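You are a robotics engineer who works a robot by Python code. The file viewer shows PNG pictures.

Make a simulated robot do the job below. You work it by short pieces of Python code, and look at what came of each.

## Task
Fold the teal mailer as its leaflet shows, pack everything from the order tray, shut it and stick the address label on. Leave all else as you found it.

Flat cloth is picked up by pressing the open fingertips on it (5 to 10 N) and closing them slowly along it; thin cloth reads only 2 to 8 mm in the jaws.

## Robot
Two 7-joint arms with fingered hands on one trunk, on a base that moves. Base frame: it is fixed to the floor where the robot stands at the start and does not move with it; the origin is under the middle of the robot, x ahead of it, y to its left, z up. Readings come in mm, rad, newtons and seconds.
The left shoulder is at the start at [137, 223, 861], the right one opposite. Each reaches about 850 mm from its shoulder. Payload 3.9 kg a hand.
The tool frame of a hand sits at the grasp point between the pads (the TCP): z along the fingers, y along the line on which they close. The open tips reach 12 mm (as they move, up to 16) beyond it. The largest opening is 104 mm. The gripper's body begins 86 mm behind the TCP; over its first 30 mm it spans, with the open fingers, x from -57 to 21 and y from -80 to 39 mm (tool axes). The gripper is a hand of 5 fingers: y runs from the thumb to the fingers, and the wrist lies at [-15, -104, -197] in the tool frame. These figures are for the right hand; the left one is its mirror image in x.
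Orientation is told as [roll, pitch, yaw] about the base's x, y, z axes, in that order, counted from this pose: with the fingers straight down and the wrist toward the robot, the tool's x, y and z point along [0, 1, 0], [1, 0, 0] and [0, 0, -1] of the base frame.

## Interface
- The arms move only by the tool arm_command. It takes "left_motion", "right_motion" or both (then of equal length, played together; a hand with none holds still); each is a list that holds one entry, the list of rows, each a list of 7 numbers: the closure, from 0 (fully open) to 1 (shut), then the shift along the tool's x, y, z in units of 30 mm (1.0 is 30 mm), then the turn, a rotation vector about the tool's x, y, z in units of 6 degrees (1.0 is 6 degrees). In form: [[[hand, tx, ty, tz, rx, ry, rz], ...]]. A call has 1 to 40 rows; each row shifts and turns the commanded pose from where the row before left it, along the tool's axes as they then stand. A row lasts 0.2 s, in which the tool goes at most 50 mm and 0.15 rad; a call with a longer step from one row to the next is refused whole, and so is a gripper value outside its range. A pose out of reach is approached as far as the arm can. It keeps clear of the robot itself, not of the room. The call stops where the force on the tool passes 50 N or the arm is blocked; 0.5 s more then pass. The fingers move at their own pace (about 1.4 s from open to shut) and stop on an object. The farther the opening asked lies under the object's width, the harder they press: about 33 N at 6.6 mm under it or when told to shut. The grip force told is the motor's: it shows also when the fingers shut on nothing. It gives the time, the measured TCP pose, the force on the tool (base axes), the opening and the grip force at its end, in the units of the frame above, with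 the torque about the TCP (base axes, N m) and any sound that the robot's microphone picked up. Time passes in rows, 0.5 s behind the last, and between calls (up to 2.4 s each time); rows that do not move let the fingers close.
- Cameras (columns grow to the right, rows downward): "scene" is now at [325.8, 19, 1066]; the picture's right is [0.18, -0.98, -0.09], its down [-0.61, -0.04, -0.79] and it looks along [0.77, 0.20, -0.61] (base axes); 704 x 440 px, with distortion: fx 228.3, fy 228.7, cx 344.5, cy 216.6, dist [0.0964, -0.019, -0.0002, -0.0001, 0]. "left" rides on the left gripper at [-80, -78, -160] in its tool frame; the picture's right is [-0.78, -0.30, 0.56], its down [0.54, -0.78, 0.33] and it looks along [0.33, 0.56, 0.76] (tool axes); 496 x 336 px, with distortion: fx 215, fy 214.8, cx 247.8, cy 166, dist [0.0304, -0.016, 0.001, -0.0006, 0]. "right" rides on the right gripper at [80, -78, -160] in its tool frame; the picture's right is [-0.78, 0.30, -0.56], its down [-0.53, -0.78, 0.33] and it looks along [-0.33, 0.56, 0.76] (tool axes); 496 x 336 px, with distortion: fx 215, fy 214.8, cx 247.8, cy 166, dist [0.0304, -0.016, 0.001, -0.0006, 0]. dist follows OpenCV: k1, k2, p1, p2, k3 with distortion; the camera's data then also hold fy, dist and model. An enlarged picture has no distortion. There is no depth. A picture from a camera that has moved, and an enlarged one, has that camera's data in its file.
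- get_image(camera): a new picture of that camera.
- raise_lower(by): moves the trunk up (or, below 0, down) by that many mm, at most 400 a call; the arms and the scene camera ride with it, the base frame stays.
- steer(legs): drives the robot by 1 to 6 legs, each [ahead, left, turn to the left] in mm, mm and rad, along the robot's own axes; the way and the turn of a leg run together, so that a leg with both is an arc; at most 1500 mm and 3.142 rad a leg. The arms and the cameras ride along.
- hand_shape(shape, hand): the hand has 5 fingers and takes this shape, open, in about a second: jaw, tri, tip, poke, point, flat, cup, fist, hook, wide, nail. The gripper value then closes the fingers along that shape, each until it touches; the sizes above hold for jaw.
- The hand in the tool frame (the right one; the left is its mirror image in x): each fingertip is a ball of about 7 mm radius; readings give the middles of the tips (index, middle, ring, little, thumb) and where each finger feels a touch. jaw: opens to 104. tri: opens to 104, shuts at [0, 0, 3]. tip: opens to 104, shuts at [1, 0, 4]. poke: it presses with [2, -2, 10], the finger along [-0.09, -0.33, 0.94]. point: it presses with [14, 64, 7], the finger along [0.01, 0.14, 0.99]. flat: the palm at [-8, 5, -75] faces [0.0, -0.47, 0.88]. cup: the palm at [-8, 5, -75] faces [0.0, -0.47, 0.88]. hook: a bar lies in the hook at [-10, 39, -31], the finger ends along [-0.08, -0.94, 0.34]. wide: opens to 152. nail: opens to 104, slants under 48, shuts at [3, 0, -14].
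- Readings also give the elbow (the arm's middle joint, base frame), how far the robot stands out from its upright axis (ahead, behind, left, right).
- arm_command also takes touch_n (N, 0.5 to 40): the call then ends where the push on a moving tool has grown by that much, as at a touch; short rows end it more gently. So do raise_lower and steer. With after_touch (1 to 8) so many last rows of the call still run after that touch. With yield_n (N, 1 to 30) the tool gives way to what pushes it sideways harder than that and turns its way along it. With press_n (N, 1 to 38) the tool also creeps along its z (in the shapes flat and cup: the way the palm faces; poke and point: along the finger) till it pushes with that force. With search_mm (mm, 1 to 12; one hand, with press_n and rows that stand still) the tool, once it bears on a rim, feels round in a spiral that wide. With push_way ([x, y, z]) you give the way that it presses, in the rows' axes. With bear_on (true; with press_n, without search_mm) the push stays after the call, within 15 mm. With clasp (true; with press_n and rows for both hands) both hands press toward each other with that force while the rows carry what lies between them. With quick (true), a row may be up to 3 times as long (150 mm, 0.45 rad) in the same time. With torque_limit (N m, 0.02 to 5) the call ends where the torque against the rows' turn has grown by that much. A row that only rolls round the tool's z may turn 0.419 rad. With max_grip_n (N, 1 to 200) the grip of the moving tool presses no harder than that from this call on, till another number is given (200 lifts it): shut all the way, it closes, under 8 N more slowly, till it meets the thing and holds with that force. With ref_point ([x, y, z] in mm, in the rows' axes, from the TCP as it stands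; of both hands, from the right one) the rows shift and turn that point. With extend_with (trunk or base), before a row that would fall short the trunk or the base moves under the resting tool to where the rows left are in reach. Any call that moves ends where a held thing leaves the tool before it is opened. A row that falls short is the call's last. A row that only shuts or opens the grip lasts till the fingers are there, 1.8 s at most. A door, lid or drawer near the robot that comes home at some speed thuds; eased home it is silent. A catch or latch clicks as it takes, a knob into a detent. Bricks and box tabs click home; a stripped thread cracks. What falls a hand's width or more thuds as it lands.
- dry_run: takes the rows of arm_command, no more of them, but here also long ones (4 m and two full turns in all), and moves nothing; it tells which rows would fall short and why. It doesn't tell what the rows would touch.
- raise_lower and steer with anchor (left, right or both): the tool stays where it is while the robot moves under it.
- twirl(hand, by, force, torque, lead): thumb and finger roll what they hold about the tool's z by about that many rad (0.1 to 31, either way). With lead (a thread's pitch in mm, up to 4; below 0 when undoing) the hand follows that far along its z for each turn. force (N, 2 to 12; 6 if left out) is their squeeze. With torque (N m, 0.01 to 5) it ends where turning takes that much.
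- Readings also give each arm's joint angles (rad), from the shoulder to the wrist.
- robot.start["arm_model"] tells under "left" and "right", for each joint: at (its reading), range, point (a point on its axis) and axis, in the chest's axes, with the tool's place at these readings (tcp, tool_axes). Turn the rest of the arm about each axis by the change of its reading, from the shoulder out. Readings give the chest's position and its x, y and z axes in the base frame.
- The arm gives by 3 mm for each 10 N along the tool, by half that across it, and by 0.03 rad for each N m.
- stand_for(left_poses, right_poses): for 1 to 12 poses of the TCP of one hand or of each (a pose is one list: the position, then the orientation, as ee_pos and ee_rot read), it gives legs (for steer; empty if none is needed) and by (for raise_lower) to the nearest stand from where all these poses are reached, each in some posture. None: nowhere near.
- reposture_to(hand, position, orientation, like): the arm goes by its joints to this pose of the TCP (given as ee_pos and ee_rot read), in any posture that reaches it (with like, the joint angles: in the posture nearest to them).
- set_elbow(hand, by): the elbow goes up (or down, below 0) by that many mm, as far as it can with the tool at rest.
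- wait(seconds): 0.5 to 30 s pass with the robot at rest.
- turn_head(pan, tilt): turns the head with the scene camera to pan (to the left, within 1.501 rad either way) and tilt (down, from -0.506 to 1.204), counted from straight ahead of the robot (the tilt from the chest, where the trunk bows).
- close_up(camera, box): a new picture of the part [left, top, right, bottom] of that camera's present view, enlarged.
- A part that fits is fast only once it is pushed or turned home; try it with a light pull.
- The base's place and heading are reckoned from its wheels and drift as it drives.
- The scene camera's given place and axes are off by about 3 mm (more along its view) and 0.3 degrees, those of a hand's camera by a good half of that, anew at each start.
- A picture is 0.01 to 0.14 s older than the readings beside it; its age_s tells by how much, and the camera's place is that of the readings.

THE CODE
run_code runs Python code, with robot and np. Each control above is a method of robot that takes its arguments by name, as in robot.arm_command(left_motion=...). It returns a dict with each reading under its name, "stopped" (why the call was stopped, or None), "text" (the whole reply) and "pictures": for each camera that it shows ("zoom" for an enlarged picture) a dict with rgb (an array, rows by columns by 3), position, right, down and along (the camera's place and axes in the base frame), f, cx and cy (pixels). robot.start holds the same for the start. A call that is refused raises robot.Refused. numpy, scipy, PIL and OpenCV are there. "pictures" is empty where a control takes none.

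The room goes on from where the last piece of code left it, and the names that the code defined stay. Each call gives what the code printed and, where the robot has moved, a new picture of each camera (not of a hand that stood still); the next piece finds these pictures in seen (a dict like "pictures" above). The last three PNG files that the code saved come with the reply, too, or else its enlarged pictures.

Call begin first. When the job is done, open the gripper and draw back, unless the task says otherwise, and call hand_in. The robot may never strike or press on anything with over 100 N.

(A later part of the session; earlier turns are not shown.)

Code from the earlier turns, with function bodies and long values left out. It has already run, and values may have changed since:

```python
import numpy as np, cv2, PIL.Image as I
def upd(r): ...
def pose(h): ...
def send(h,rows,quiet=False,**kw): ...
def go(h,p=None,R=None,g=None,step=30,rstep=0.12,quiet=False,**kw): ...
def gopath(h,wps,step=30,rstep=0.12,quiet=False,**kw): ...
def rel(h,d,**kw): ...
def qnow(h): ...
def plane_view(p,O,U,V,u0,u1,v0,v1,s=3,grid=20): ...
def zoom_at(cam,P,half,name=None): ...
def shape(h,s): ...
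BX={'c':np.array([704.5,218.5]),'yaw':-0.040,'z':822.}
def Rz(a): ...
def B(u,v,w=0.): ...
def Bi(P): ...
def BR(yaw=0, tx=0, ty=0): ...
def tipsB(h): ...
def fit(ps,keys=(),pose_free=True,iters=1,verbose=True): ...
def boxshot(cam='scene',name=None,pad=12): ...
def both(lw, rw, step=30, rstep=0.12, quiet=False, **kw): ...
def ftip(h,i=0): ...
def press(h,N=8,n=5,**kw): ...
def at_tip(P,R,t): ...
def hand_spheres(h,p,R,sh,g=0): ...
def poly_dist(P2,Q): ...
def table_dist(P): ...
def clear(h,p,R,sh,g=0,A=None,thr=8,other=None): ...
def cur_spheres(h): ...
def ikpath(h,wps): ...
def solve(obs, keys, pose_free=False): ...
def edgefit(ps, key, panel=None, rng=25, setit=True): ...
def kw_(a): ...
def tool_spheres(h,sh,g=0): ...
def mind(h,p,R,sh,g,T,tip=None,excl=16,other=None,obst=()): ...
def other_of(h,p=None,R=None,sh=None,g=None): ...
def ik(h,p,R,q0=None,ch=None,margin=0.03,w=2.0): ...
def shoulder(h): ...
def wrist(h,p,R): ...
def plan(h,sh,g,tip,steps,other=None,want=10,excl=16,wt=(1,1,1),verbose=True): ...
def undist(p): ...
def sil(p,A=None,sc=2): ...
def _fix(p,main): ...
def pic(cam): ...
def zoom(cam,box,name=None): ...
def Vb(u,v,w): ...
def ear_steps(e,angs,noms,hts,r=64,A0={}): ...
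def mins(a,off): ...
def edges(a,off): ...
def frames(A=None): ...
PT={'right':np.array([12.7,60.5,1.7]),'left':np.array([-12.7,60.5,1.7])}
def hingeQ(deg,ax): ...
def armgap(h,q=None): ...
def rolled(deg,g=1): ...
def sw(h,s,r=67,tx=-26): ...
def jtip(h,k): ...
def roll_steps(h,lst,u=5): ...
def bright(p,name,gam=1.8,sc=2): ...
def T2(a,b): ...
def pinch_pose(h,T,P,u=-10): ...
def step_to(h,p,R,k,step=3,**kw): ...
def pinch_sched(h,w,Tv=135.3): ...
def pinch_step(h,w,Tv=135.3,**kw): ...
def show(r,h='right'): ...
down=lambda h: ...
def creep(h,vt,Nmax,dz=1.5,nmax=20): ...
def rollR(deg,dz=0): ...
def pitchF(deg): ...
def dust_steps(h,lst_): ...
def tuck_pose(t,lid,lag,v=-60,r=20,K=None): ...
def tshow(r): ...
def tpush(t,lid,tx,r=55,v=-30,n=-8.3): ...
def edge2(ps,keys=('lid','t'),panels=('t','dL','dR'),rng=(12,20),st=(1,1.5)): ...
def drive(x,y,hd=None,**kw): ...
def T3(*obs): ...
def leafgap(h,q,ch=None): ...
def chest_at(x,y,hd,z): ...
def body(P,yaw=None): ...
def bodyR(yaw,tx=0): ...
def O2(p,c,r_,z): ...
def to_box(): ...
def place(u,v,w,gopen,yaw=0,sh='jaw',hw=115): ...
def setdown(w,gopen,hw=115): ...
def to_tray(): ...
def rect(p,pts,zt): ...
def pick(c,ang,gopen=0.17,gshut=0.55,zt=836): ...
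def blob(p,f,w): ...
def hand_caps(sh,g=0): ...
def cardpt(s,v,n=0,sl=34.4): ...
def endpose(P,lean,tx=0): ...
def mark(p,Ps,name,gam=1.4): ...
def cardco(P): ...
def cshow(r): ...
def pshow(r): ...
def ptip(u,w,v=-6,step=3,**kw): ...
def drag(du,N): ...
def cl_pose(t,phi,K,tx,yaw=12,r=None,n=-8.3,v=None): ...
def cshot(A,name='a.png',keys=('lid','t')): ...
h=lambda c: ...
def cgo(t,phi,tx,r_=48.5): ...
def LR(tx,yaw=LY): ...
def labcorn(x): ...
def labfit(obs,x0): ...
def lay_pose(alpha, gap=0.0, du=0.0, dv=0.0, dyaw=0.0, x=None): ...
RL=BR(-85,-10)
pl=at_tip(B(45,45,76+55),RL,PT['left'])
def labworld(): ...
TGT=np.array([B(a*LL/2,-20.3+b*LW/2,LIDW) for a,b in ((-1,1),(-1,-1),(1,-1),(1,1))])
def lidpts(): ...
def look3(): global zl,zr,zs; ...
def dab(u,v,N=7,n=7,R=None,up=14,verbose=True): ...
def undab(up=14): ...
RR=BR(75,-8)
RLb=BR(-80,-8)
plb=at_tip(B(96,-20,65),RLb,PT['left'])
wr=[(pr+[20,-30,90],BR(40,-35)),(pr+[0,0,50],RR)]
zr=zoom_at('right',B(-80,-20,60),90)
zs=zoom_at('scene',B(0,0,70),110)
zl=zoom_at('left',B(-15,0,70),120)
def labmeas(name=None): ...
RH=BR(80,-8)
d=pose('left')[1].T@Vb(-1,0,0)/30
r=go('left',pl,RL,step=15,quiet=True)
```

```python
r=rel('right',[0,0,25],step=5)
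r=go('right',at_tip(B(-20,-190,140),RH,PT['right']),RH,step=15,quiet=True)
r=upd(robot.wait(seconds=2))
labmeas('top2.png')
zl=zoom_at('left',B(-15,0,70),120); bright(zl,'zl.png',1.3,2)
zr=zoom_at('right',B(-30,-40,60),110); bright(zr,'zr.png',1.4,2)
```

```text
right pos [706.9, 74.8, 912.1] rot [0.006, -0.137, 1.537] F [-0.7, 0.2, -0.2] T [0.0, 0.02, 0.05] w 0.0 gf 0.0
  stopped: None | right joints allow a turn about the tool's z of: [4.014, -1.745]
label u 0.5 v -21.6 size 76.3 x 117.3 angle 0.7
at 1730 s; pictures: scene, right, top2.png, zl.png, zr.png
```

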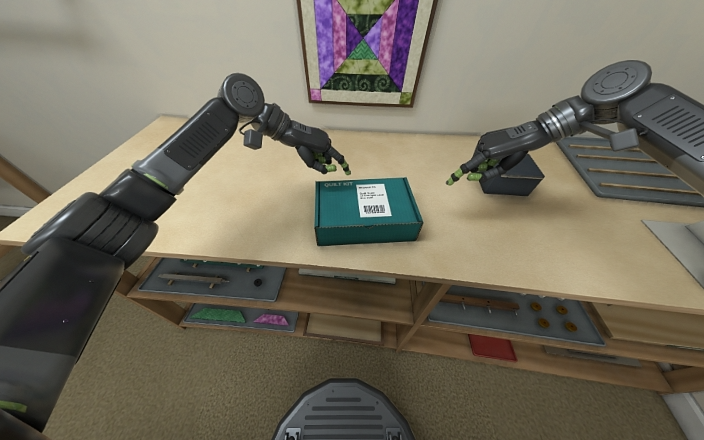

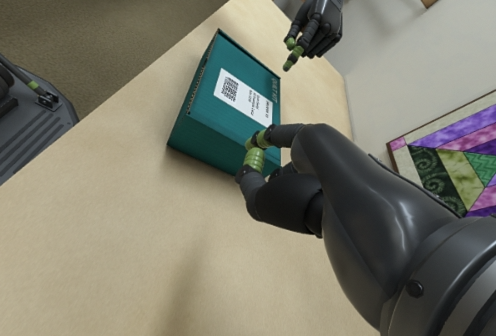

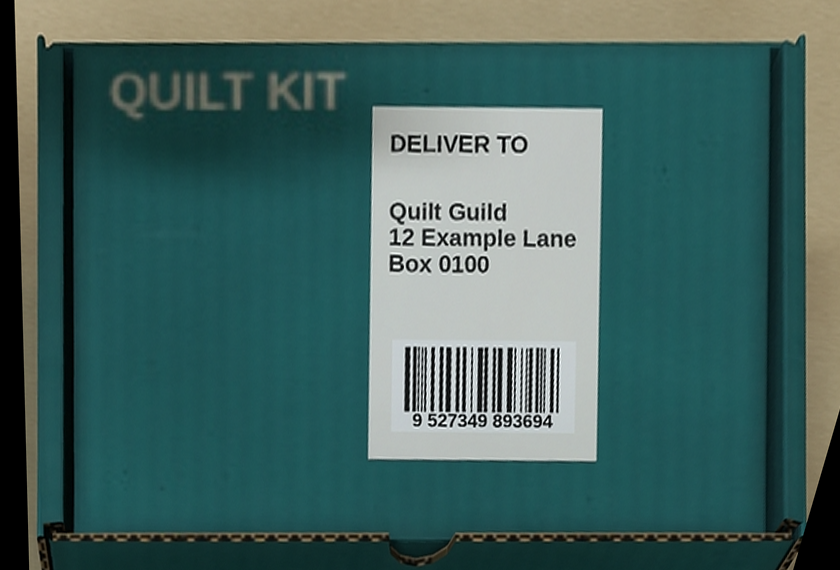

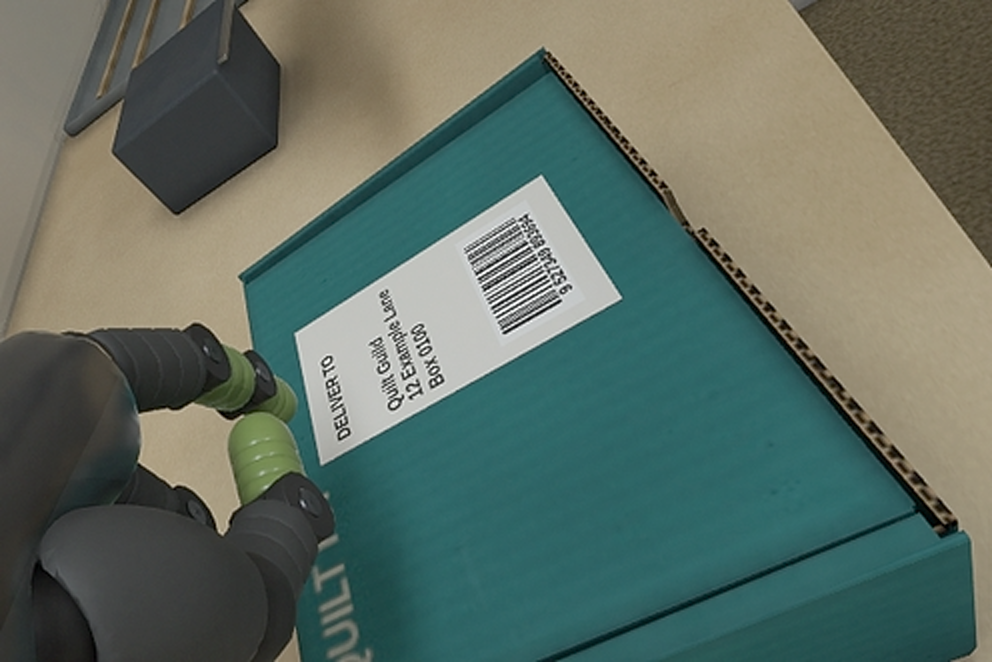

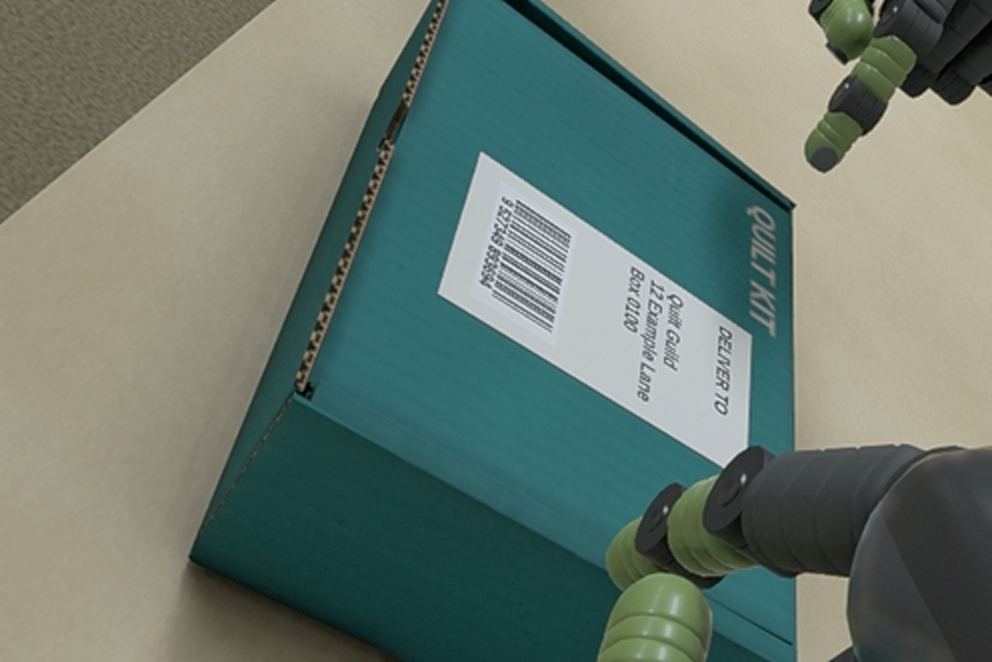

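```python
for nm,a,b in (('NL',(622,297),(481,152)),('NR',(542,176),(438,293)),('FL',(322,465),(751,335))):
    X=T3((zl,*a),(zr,*b)); X=X[0] if isinstance(X,tuple) else X; print(nm,np.round(Bi(X),1))
r=go('right',at_tip(B(0,-123,98),RH,ftip('right',0)),RH,step=15,quiet=True)
r=press('right',7,6); print(np.round(tipsB('right')[0],1),r['right_contact_force'])
def rub(v,u0=52,u1=-48,N=5):
    r=dab(u0,v,N,5,up=10)
    if r['stopped']: return r
    n=25; Rl_=pose('left')[1]; d=Rl_.T@Vb((u1-u0)/n,0,-2.5/n)/30
    r=send('left',[[0,*d,0,0,0]]*n,press_n=N,push_way=list(map(float,Rl_.T@[0,0,-1.])),quiet=True)
    print('  end',np.round(tipsB('left')[0],1),np.round(Rz(-BX['yaw'])@r['left_contact_force'],1),r['stopped'],[l for l in r['text'].split('\n') if 'heard' in l])
    undab(); return r
r=rub(-11)
r=go('left',pl,RL,step=15,quiet=True)
labmeas('top3.png')
```

```text
NL [-53.5  18.   73.7]
NR [-53.8 -56.9  72.5]
FL [59.8 17.5 76.7]
right pos [709.1, 49.3, 892.6] rot [-0.005, -0.155, 1.541] F [-0.5, 0.4, 6.0] T [0.43, 0.07, 0.04] w 0.0 gf 0.0
  stopped: None | left_mean force: [-0.17, -0.13, 0.01] ; right_mean force: [-0.07, -0.42, 4.15] ; right_still pressing with: 7 ; right_touch: [[14.2, 65.3, 4.1], -, -, -, -] ; right joints allow a turn about the tool's z of: [4.014, -1.745]
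[  -0.  -122.4   80.8] [-0.5, 0.4, 6.0]
(52, -11) touch [ 51.4 -11.1  80.9] pressed [ 51.1 -11.3  81.1] F [-0.48, 1.36, 3.99] [0.7, 1.6, 3.7] None ['right_still pressing with: 7']
  end [-48.9 -10.6  77.6] [0.9 1.1 4.1] None []
label u -0.9 v -18.6 size 117.4 x 76.2 angle 89.7
at 1749 s; pictures: scene, right, left, top3.png
```

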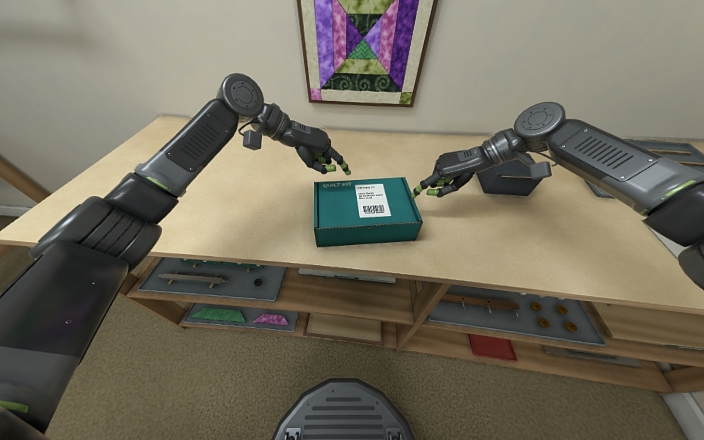

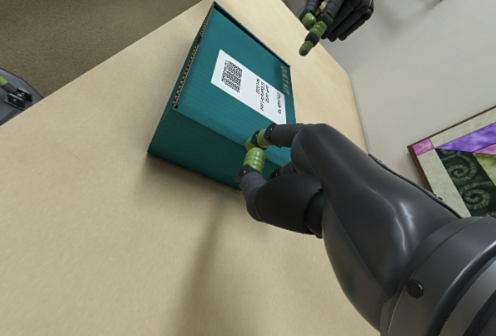

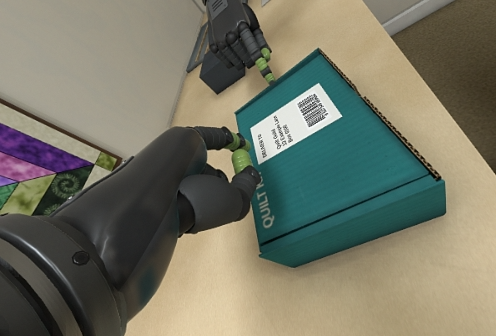

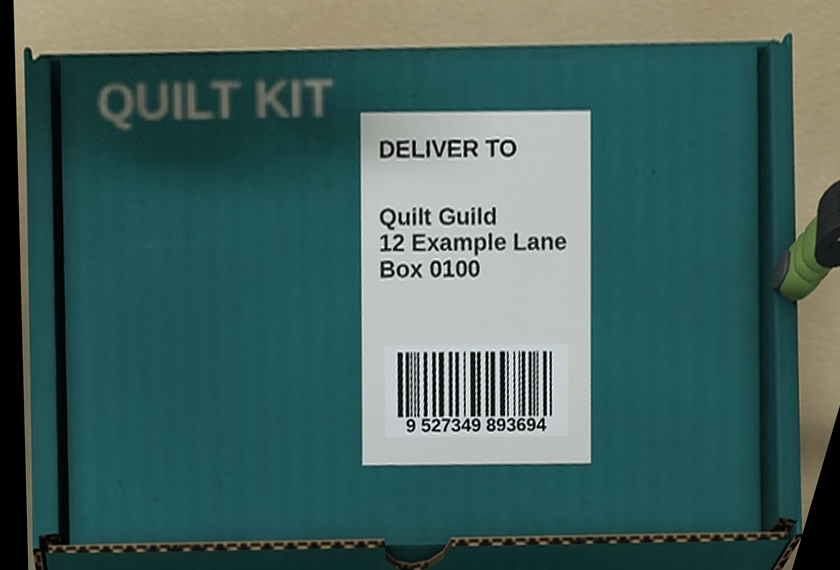

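```python
for v in (8,-31,-50):
    fit(boxshot(pad=20),[]) if v==8 else None
    r=rub(v)
    if r['stopped']: break
r=rel('right',[0,0,25],step=5,quiet=True)
r=dab(40,-21,11,12); undab()
r=dab(2,-21,11,12); undab()
r=both([(pl,RL)],[(at_tip(B(-20,-190,140),RH,PT['right']),RH)],step=15,quiet=True)
fit(boxshot(pad=20),[])
labmeas('top4.png')
zl=zoom_at('left',B(-15,0,70),120); bright(zl,'zl.png',1.3,2)
zr=zoom_at('right',B(-30,-40,60),110); bright(zr,'zr.png',1.4,2)
```

```text
fit c [676.555 236.961] yaw 0.1655 {} score 0.988
(52, 8) touch [50.   7.7 81.1] pressed [48.4  7.4 80.7] F [-0.1, -0.29, 3.17] [0.2, 0.2, 4.7] None ['right_still pressing with: 7']
  end [-46.2   9.1  77.4] [ 1.1 -0.1  5.3] None []
(52, -31) touch [ 49.8 -30.   81.2] pressed [ 51.  -30.6  80.8] F [-0.27, 0.4, 3.59] [-0.7, 0.2, 4.1] None ['right_still pressing with: 7']
  end [-47.  -30.6  78.4] [ 2.1 -0.1  4.6] None []
(52, -50) touch [ 55.  -49.3  80.7] pressed [ 54.1 -50.8  82.1] F [-0.05, 0.53, 3.14] [-0.1, -1.2, 2.4] None ['right_still pressing with: 7']
  end [-44.  -50.2  77.3] [ 1.2 -0.4  5.4] None []
(40, -21) touch [ 40.  -22.9  81.3] pressed [ 40.6 -23.5  79.8] F [-0.77, 2.0, 8.94] [-1.6, 2.1, 11.0] None []
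(2, -21) touch [  1.  -23.7  81.1] pressed [  0.9 -25.4  78. ] F [-0.57, 2.19, 8.78] [-2.0, 1.4, 11.3] None []
fit c [675.758 235.73 ] yaw 0.1661 {} score 0.988
label u 0.8 v -21.3 size 76.3 x 117.3 angle 0.7
at 1803 s; pictures: scene, right, top4.png, zl.png, zr.png
```

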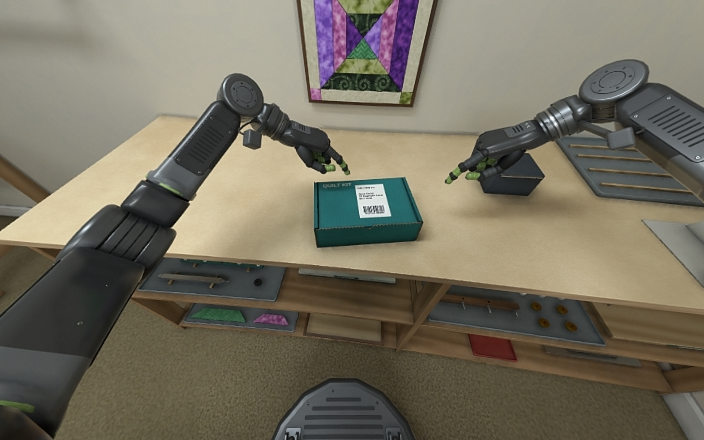

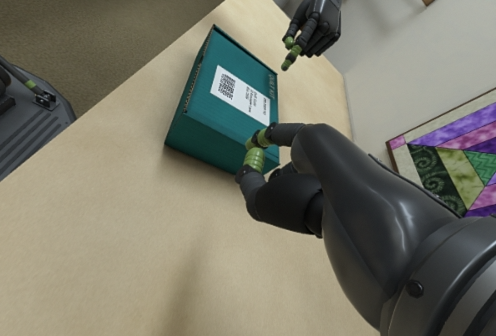

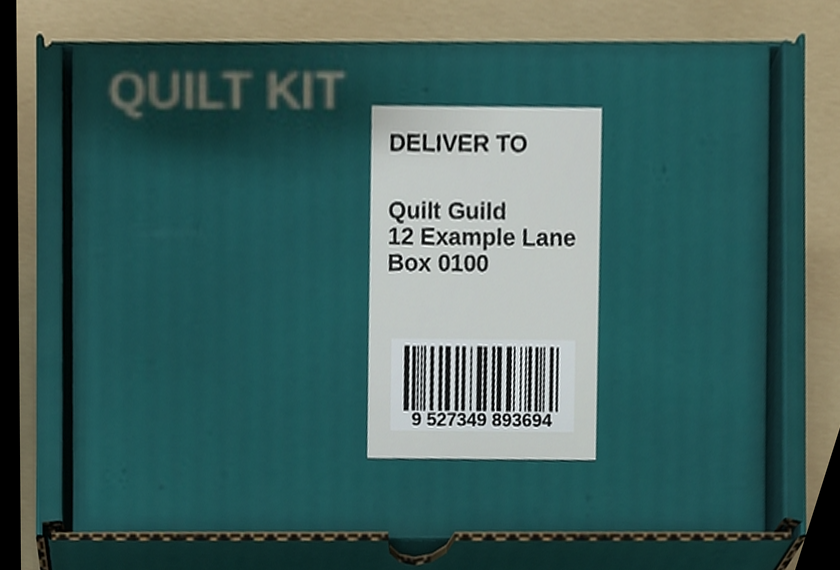

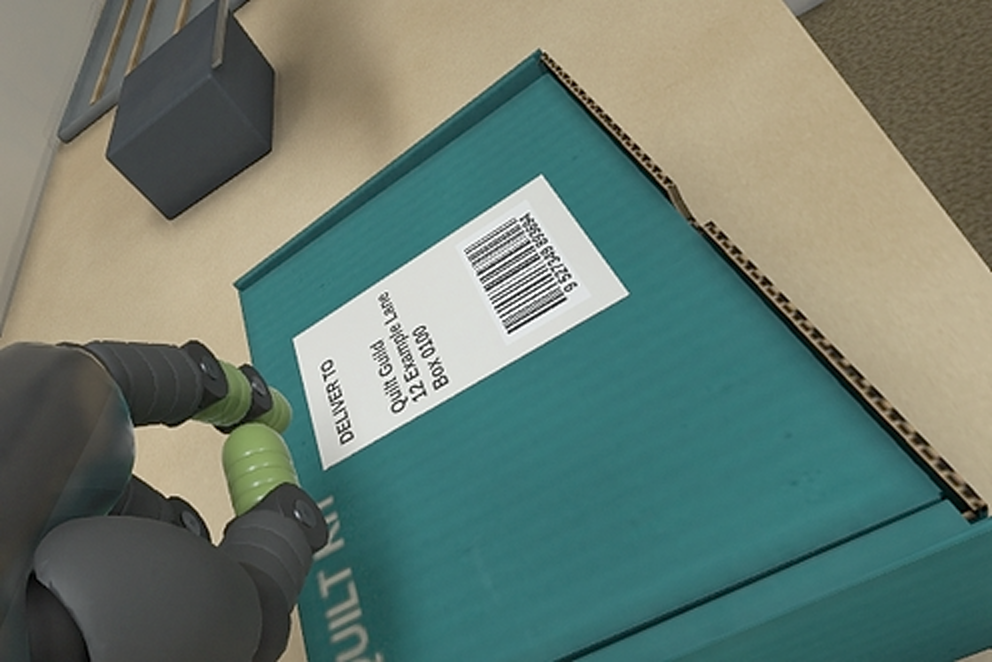

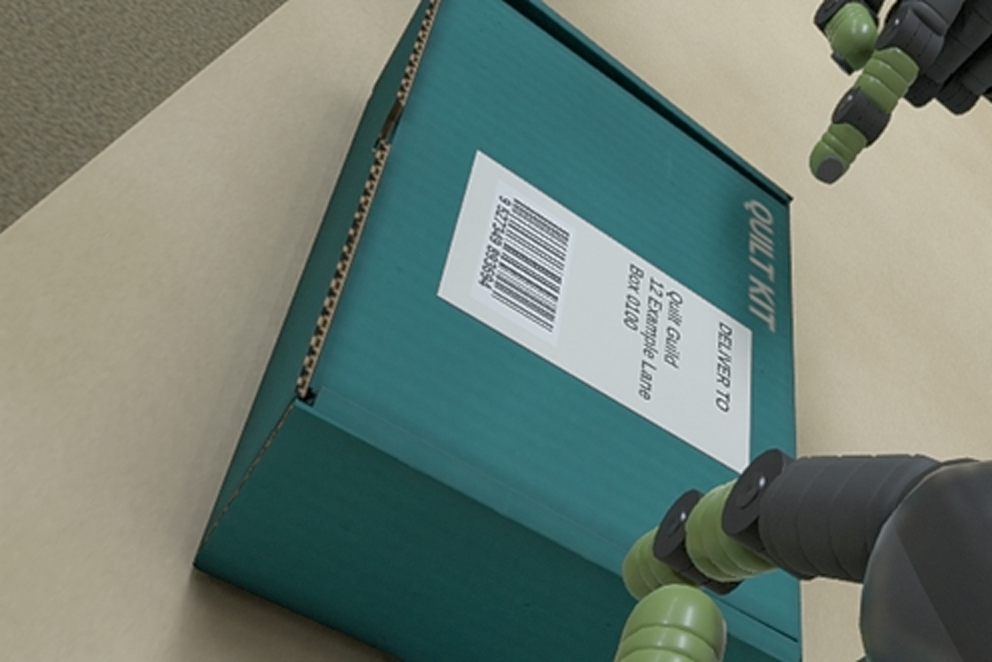

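```python
pL=pose('left')[0]; pR=pose('right')[0]
r=both([(pL+[-20,40,90],RL),(np.array([560,520,1060.]),BR(-65,-15))],[(pR+[-10,0,90],RH),(np.array([600,10,1060.]),BR(55,-15))],step=20)
shape('left','jaw'); r=shape('right','jaw')
print(leafgap('right',qnow('right')))
r=drive(60,230,0.085); print(r['stopped'])
r=upd(robot.wait(seconds=5))
z=boxshot(pad=25); bright(z,'box.png',1.2,1.5)
r=upd(robot.turn_head(pan=-0.55,tilt=0.7))
p=pic('scene'); bright(p,'right.png',1.1,2)
print(r['left_ee_pos'],r['right_ee_pos'],r['left_width'],r['right_width'])
```

```text
left pos [555.8, 518.9, 1058.6] rot [0.001, -0.264, -0.97] F [0.7, 0.9, -0.1] T [0.04, 0.0, -0.01] w 0.0 gf 0.1
right pos [600.5, 9.9, 1061.0] rot [0.001, -0.267, 1.127] F [-0.1, 1.0, 0.4] T [-0.02, -0.02, 0.01] w 96.1 gf 0.1
  stopped: None | left joints allow a turn about the tool's z of: [2.618, -3.491] ; right joints allow a turn about the tool's z of: [3.491, -2.618]
(315.916090070237, array([ 304.171, -282.238, 1118.423]))
base [66.3, 234.9, 0.083] None
None
[484.8, 508.8, 1059.1] [530.1, 0.1, 1061.2] 95.6 96.3
at 1822 s; pictures: scene, right, left, box.png, right.png
```

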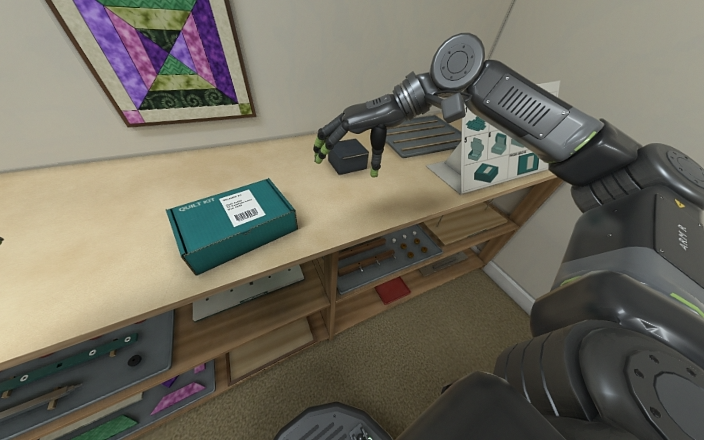

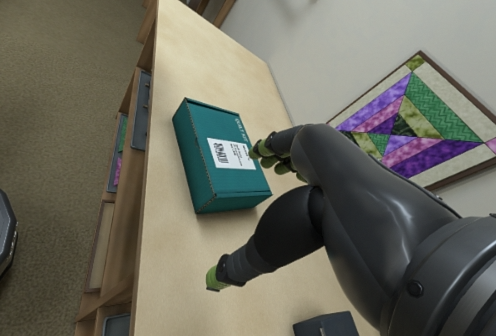

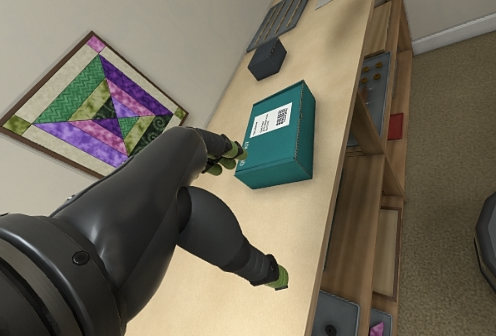

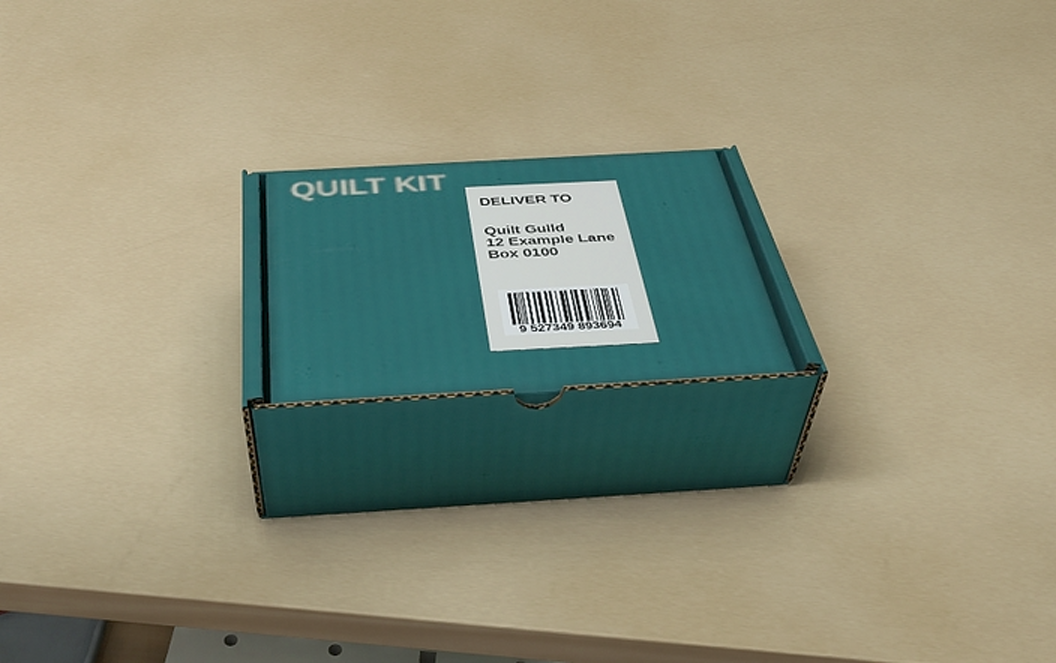

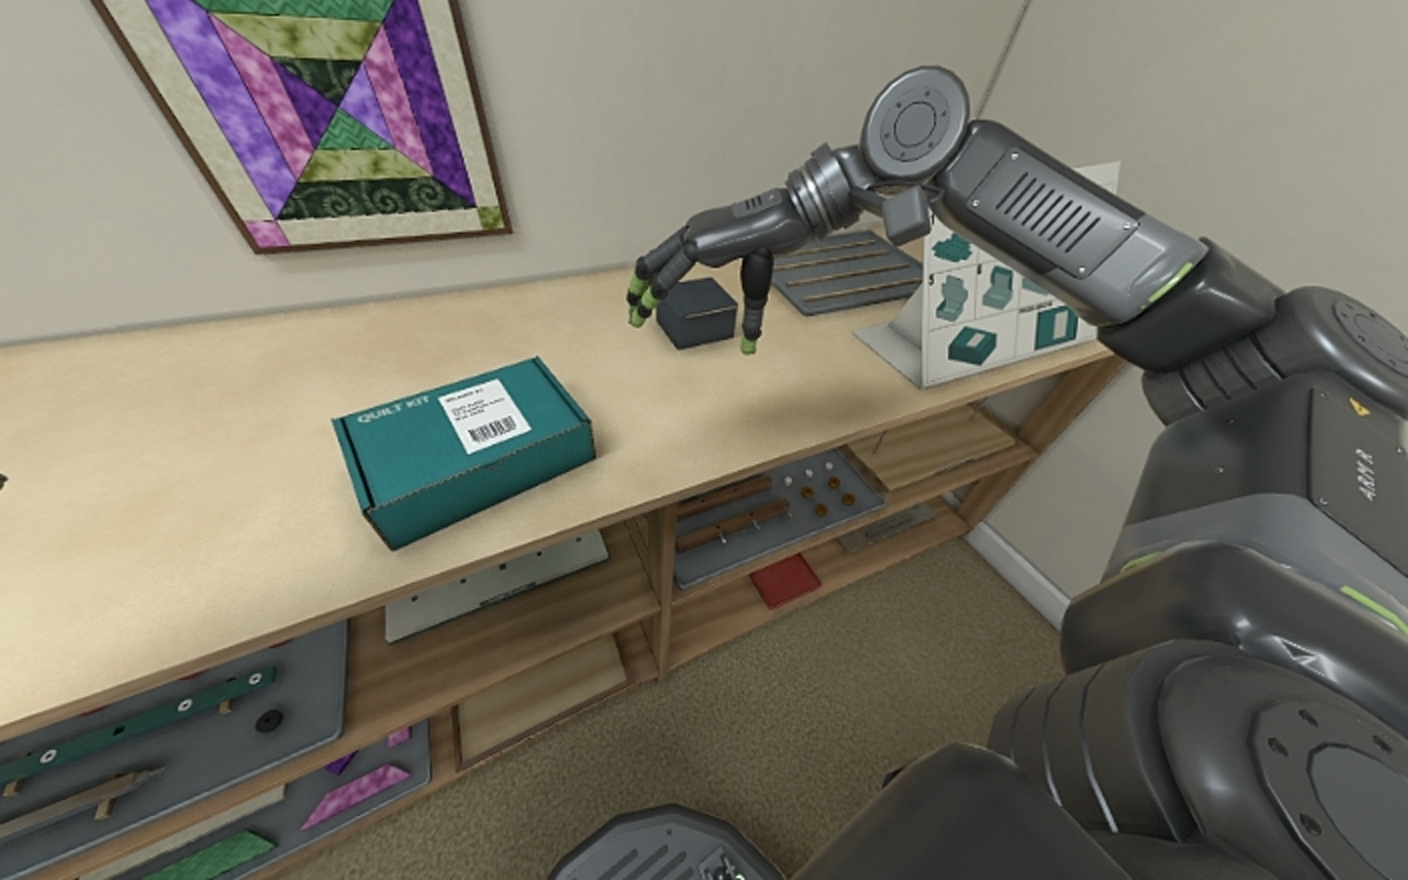

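Request:
hand_in()

```text
Handed in.
```

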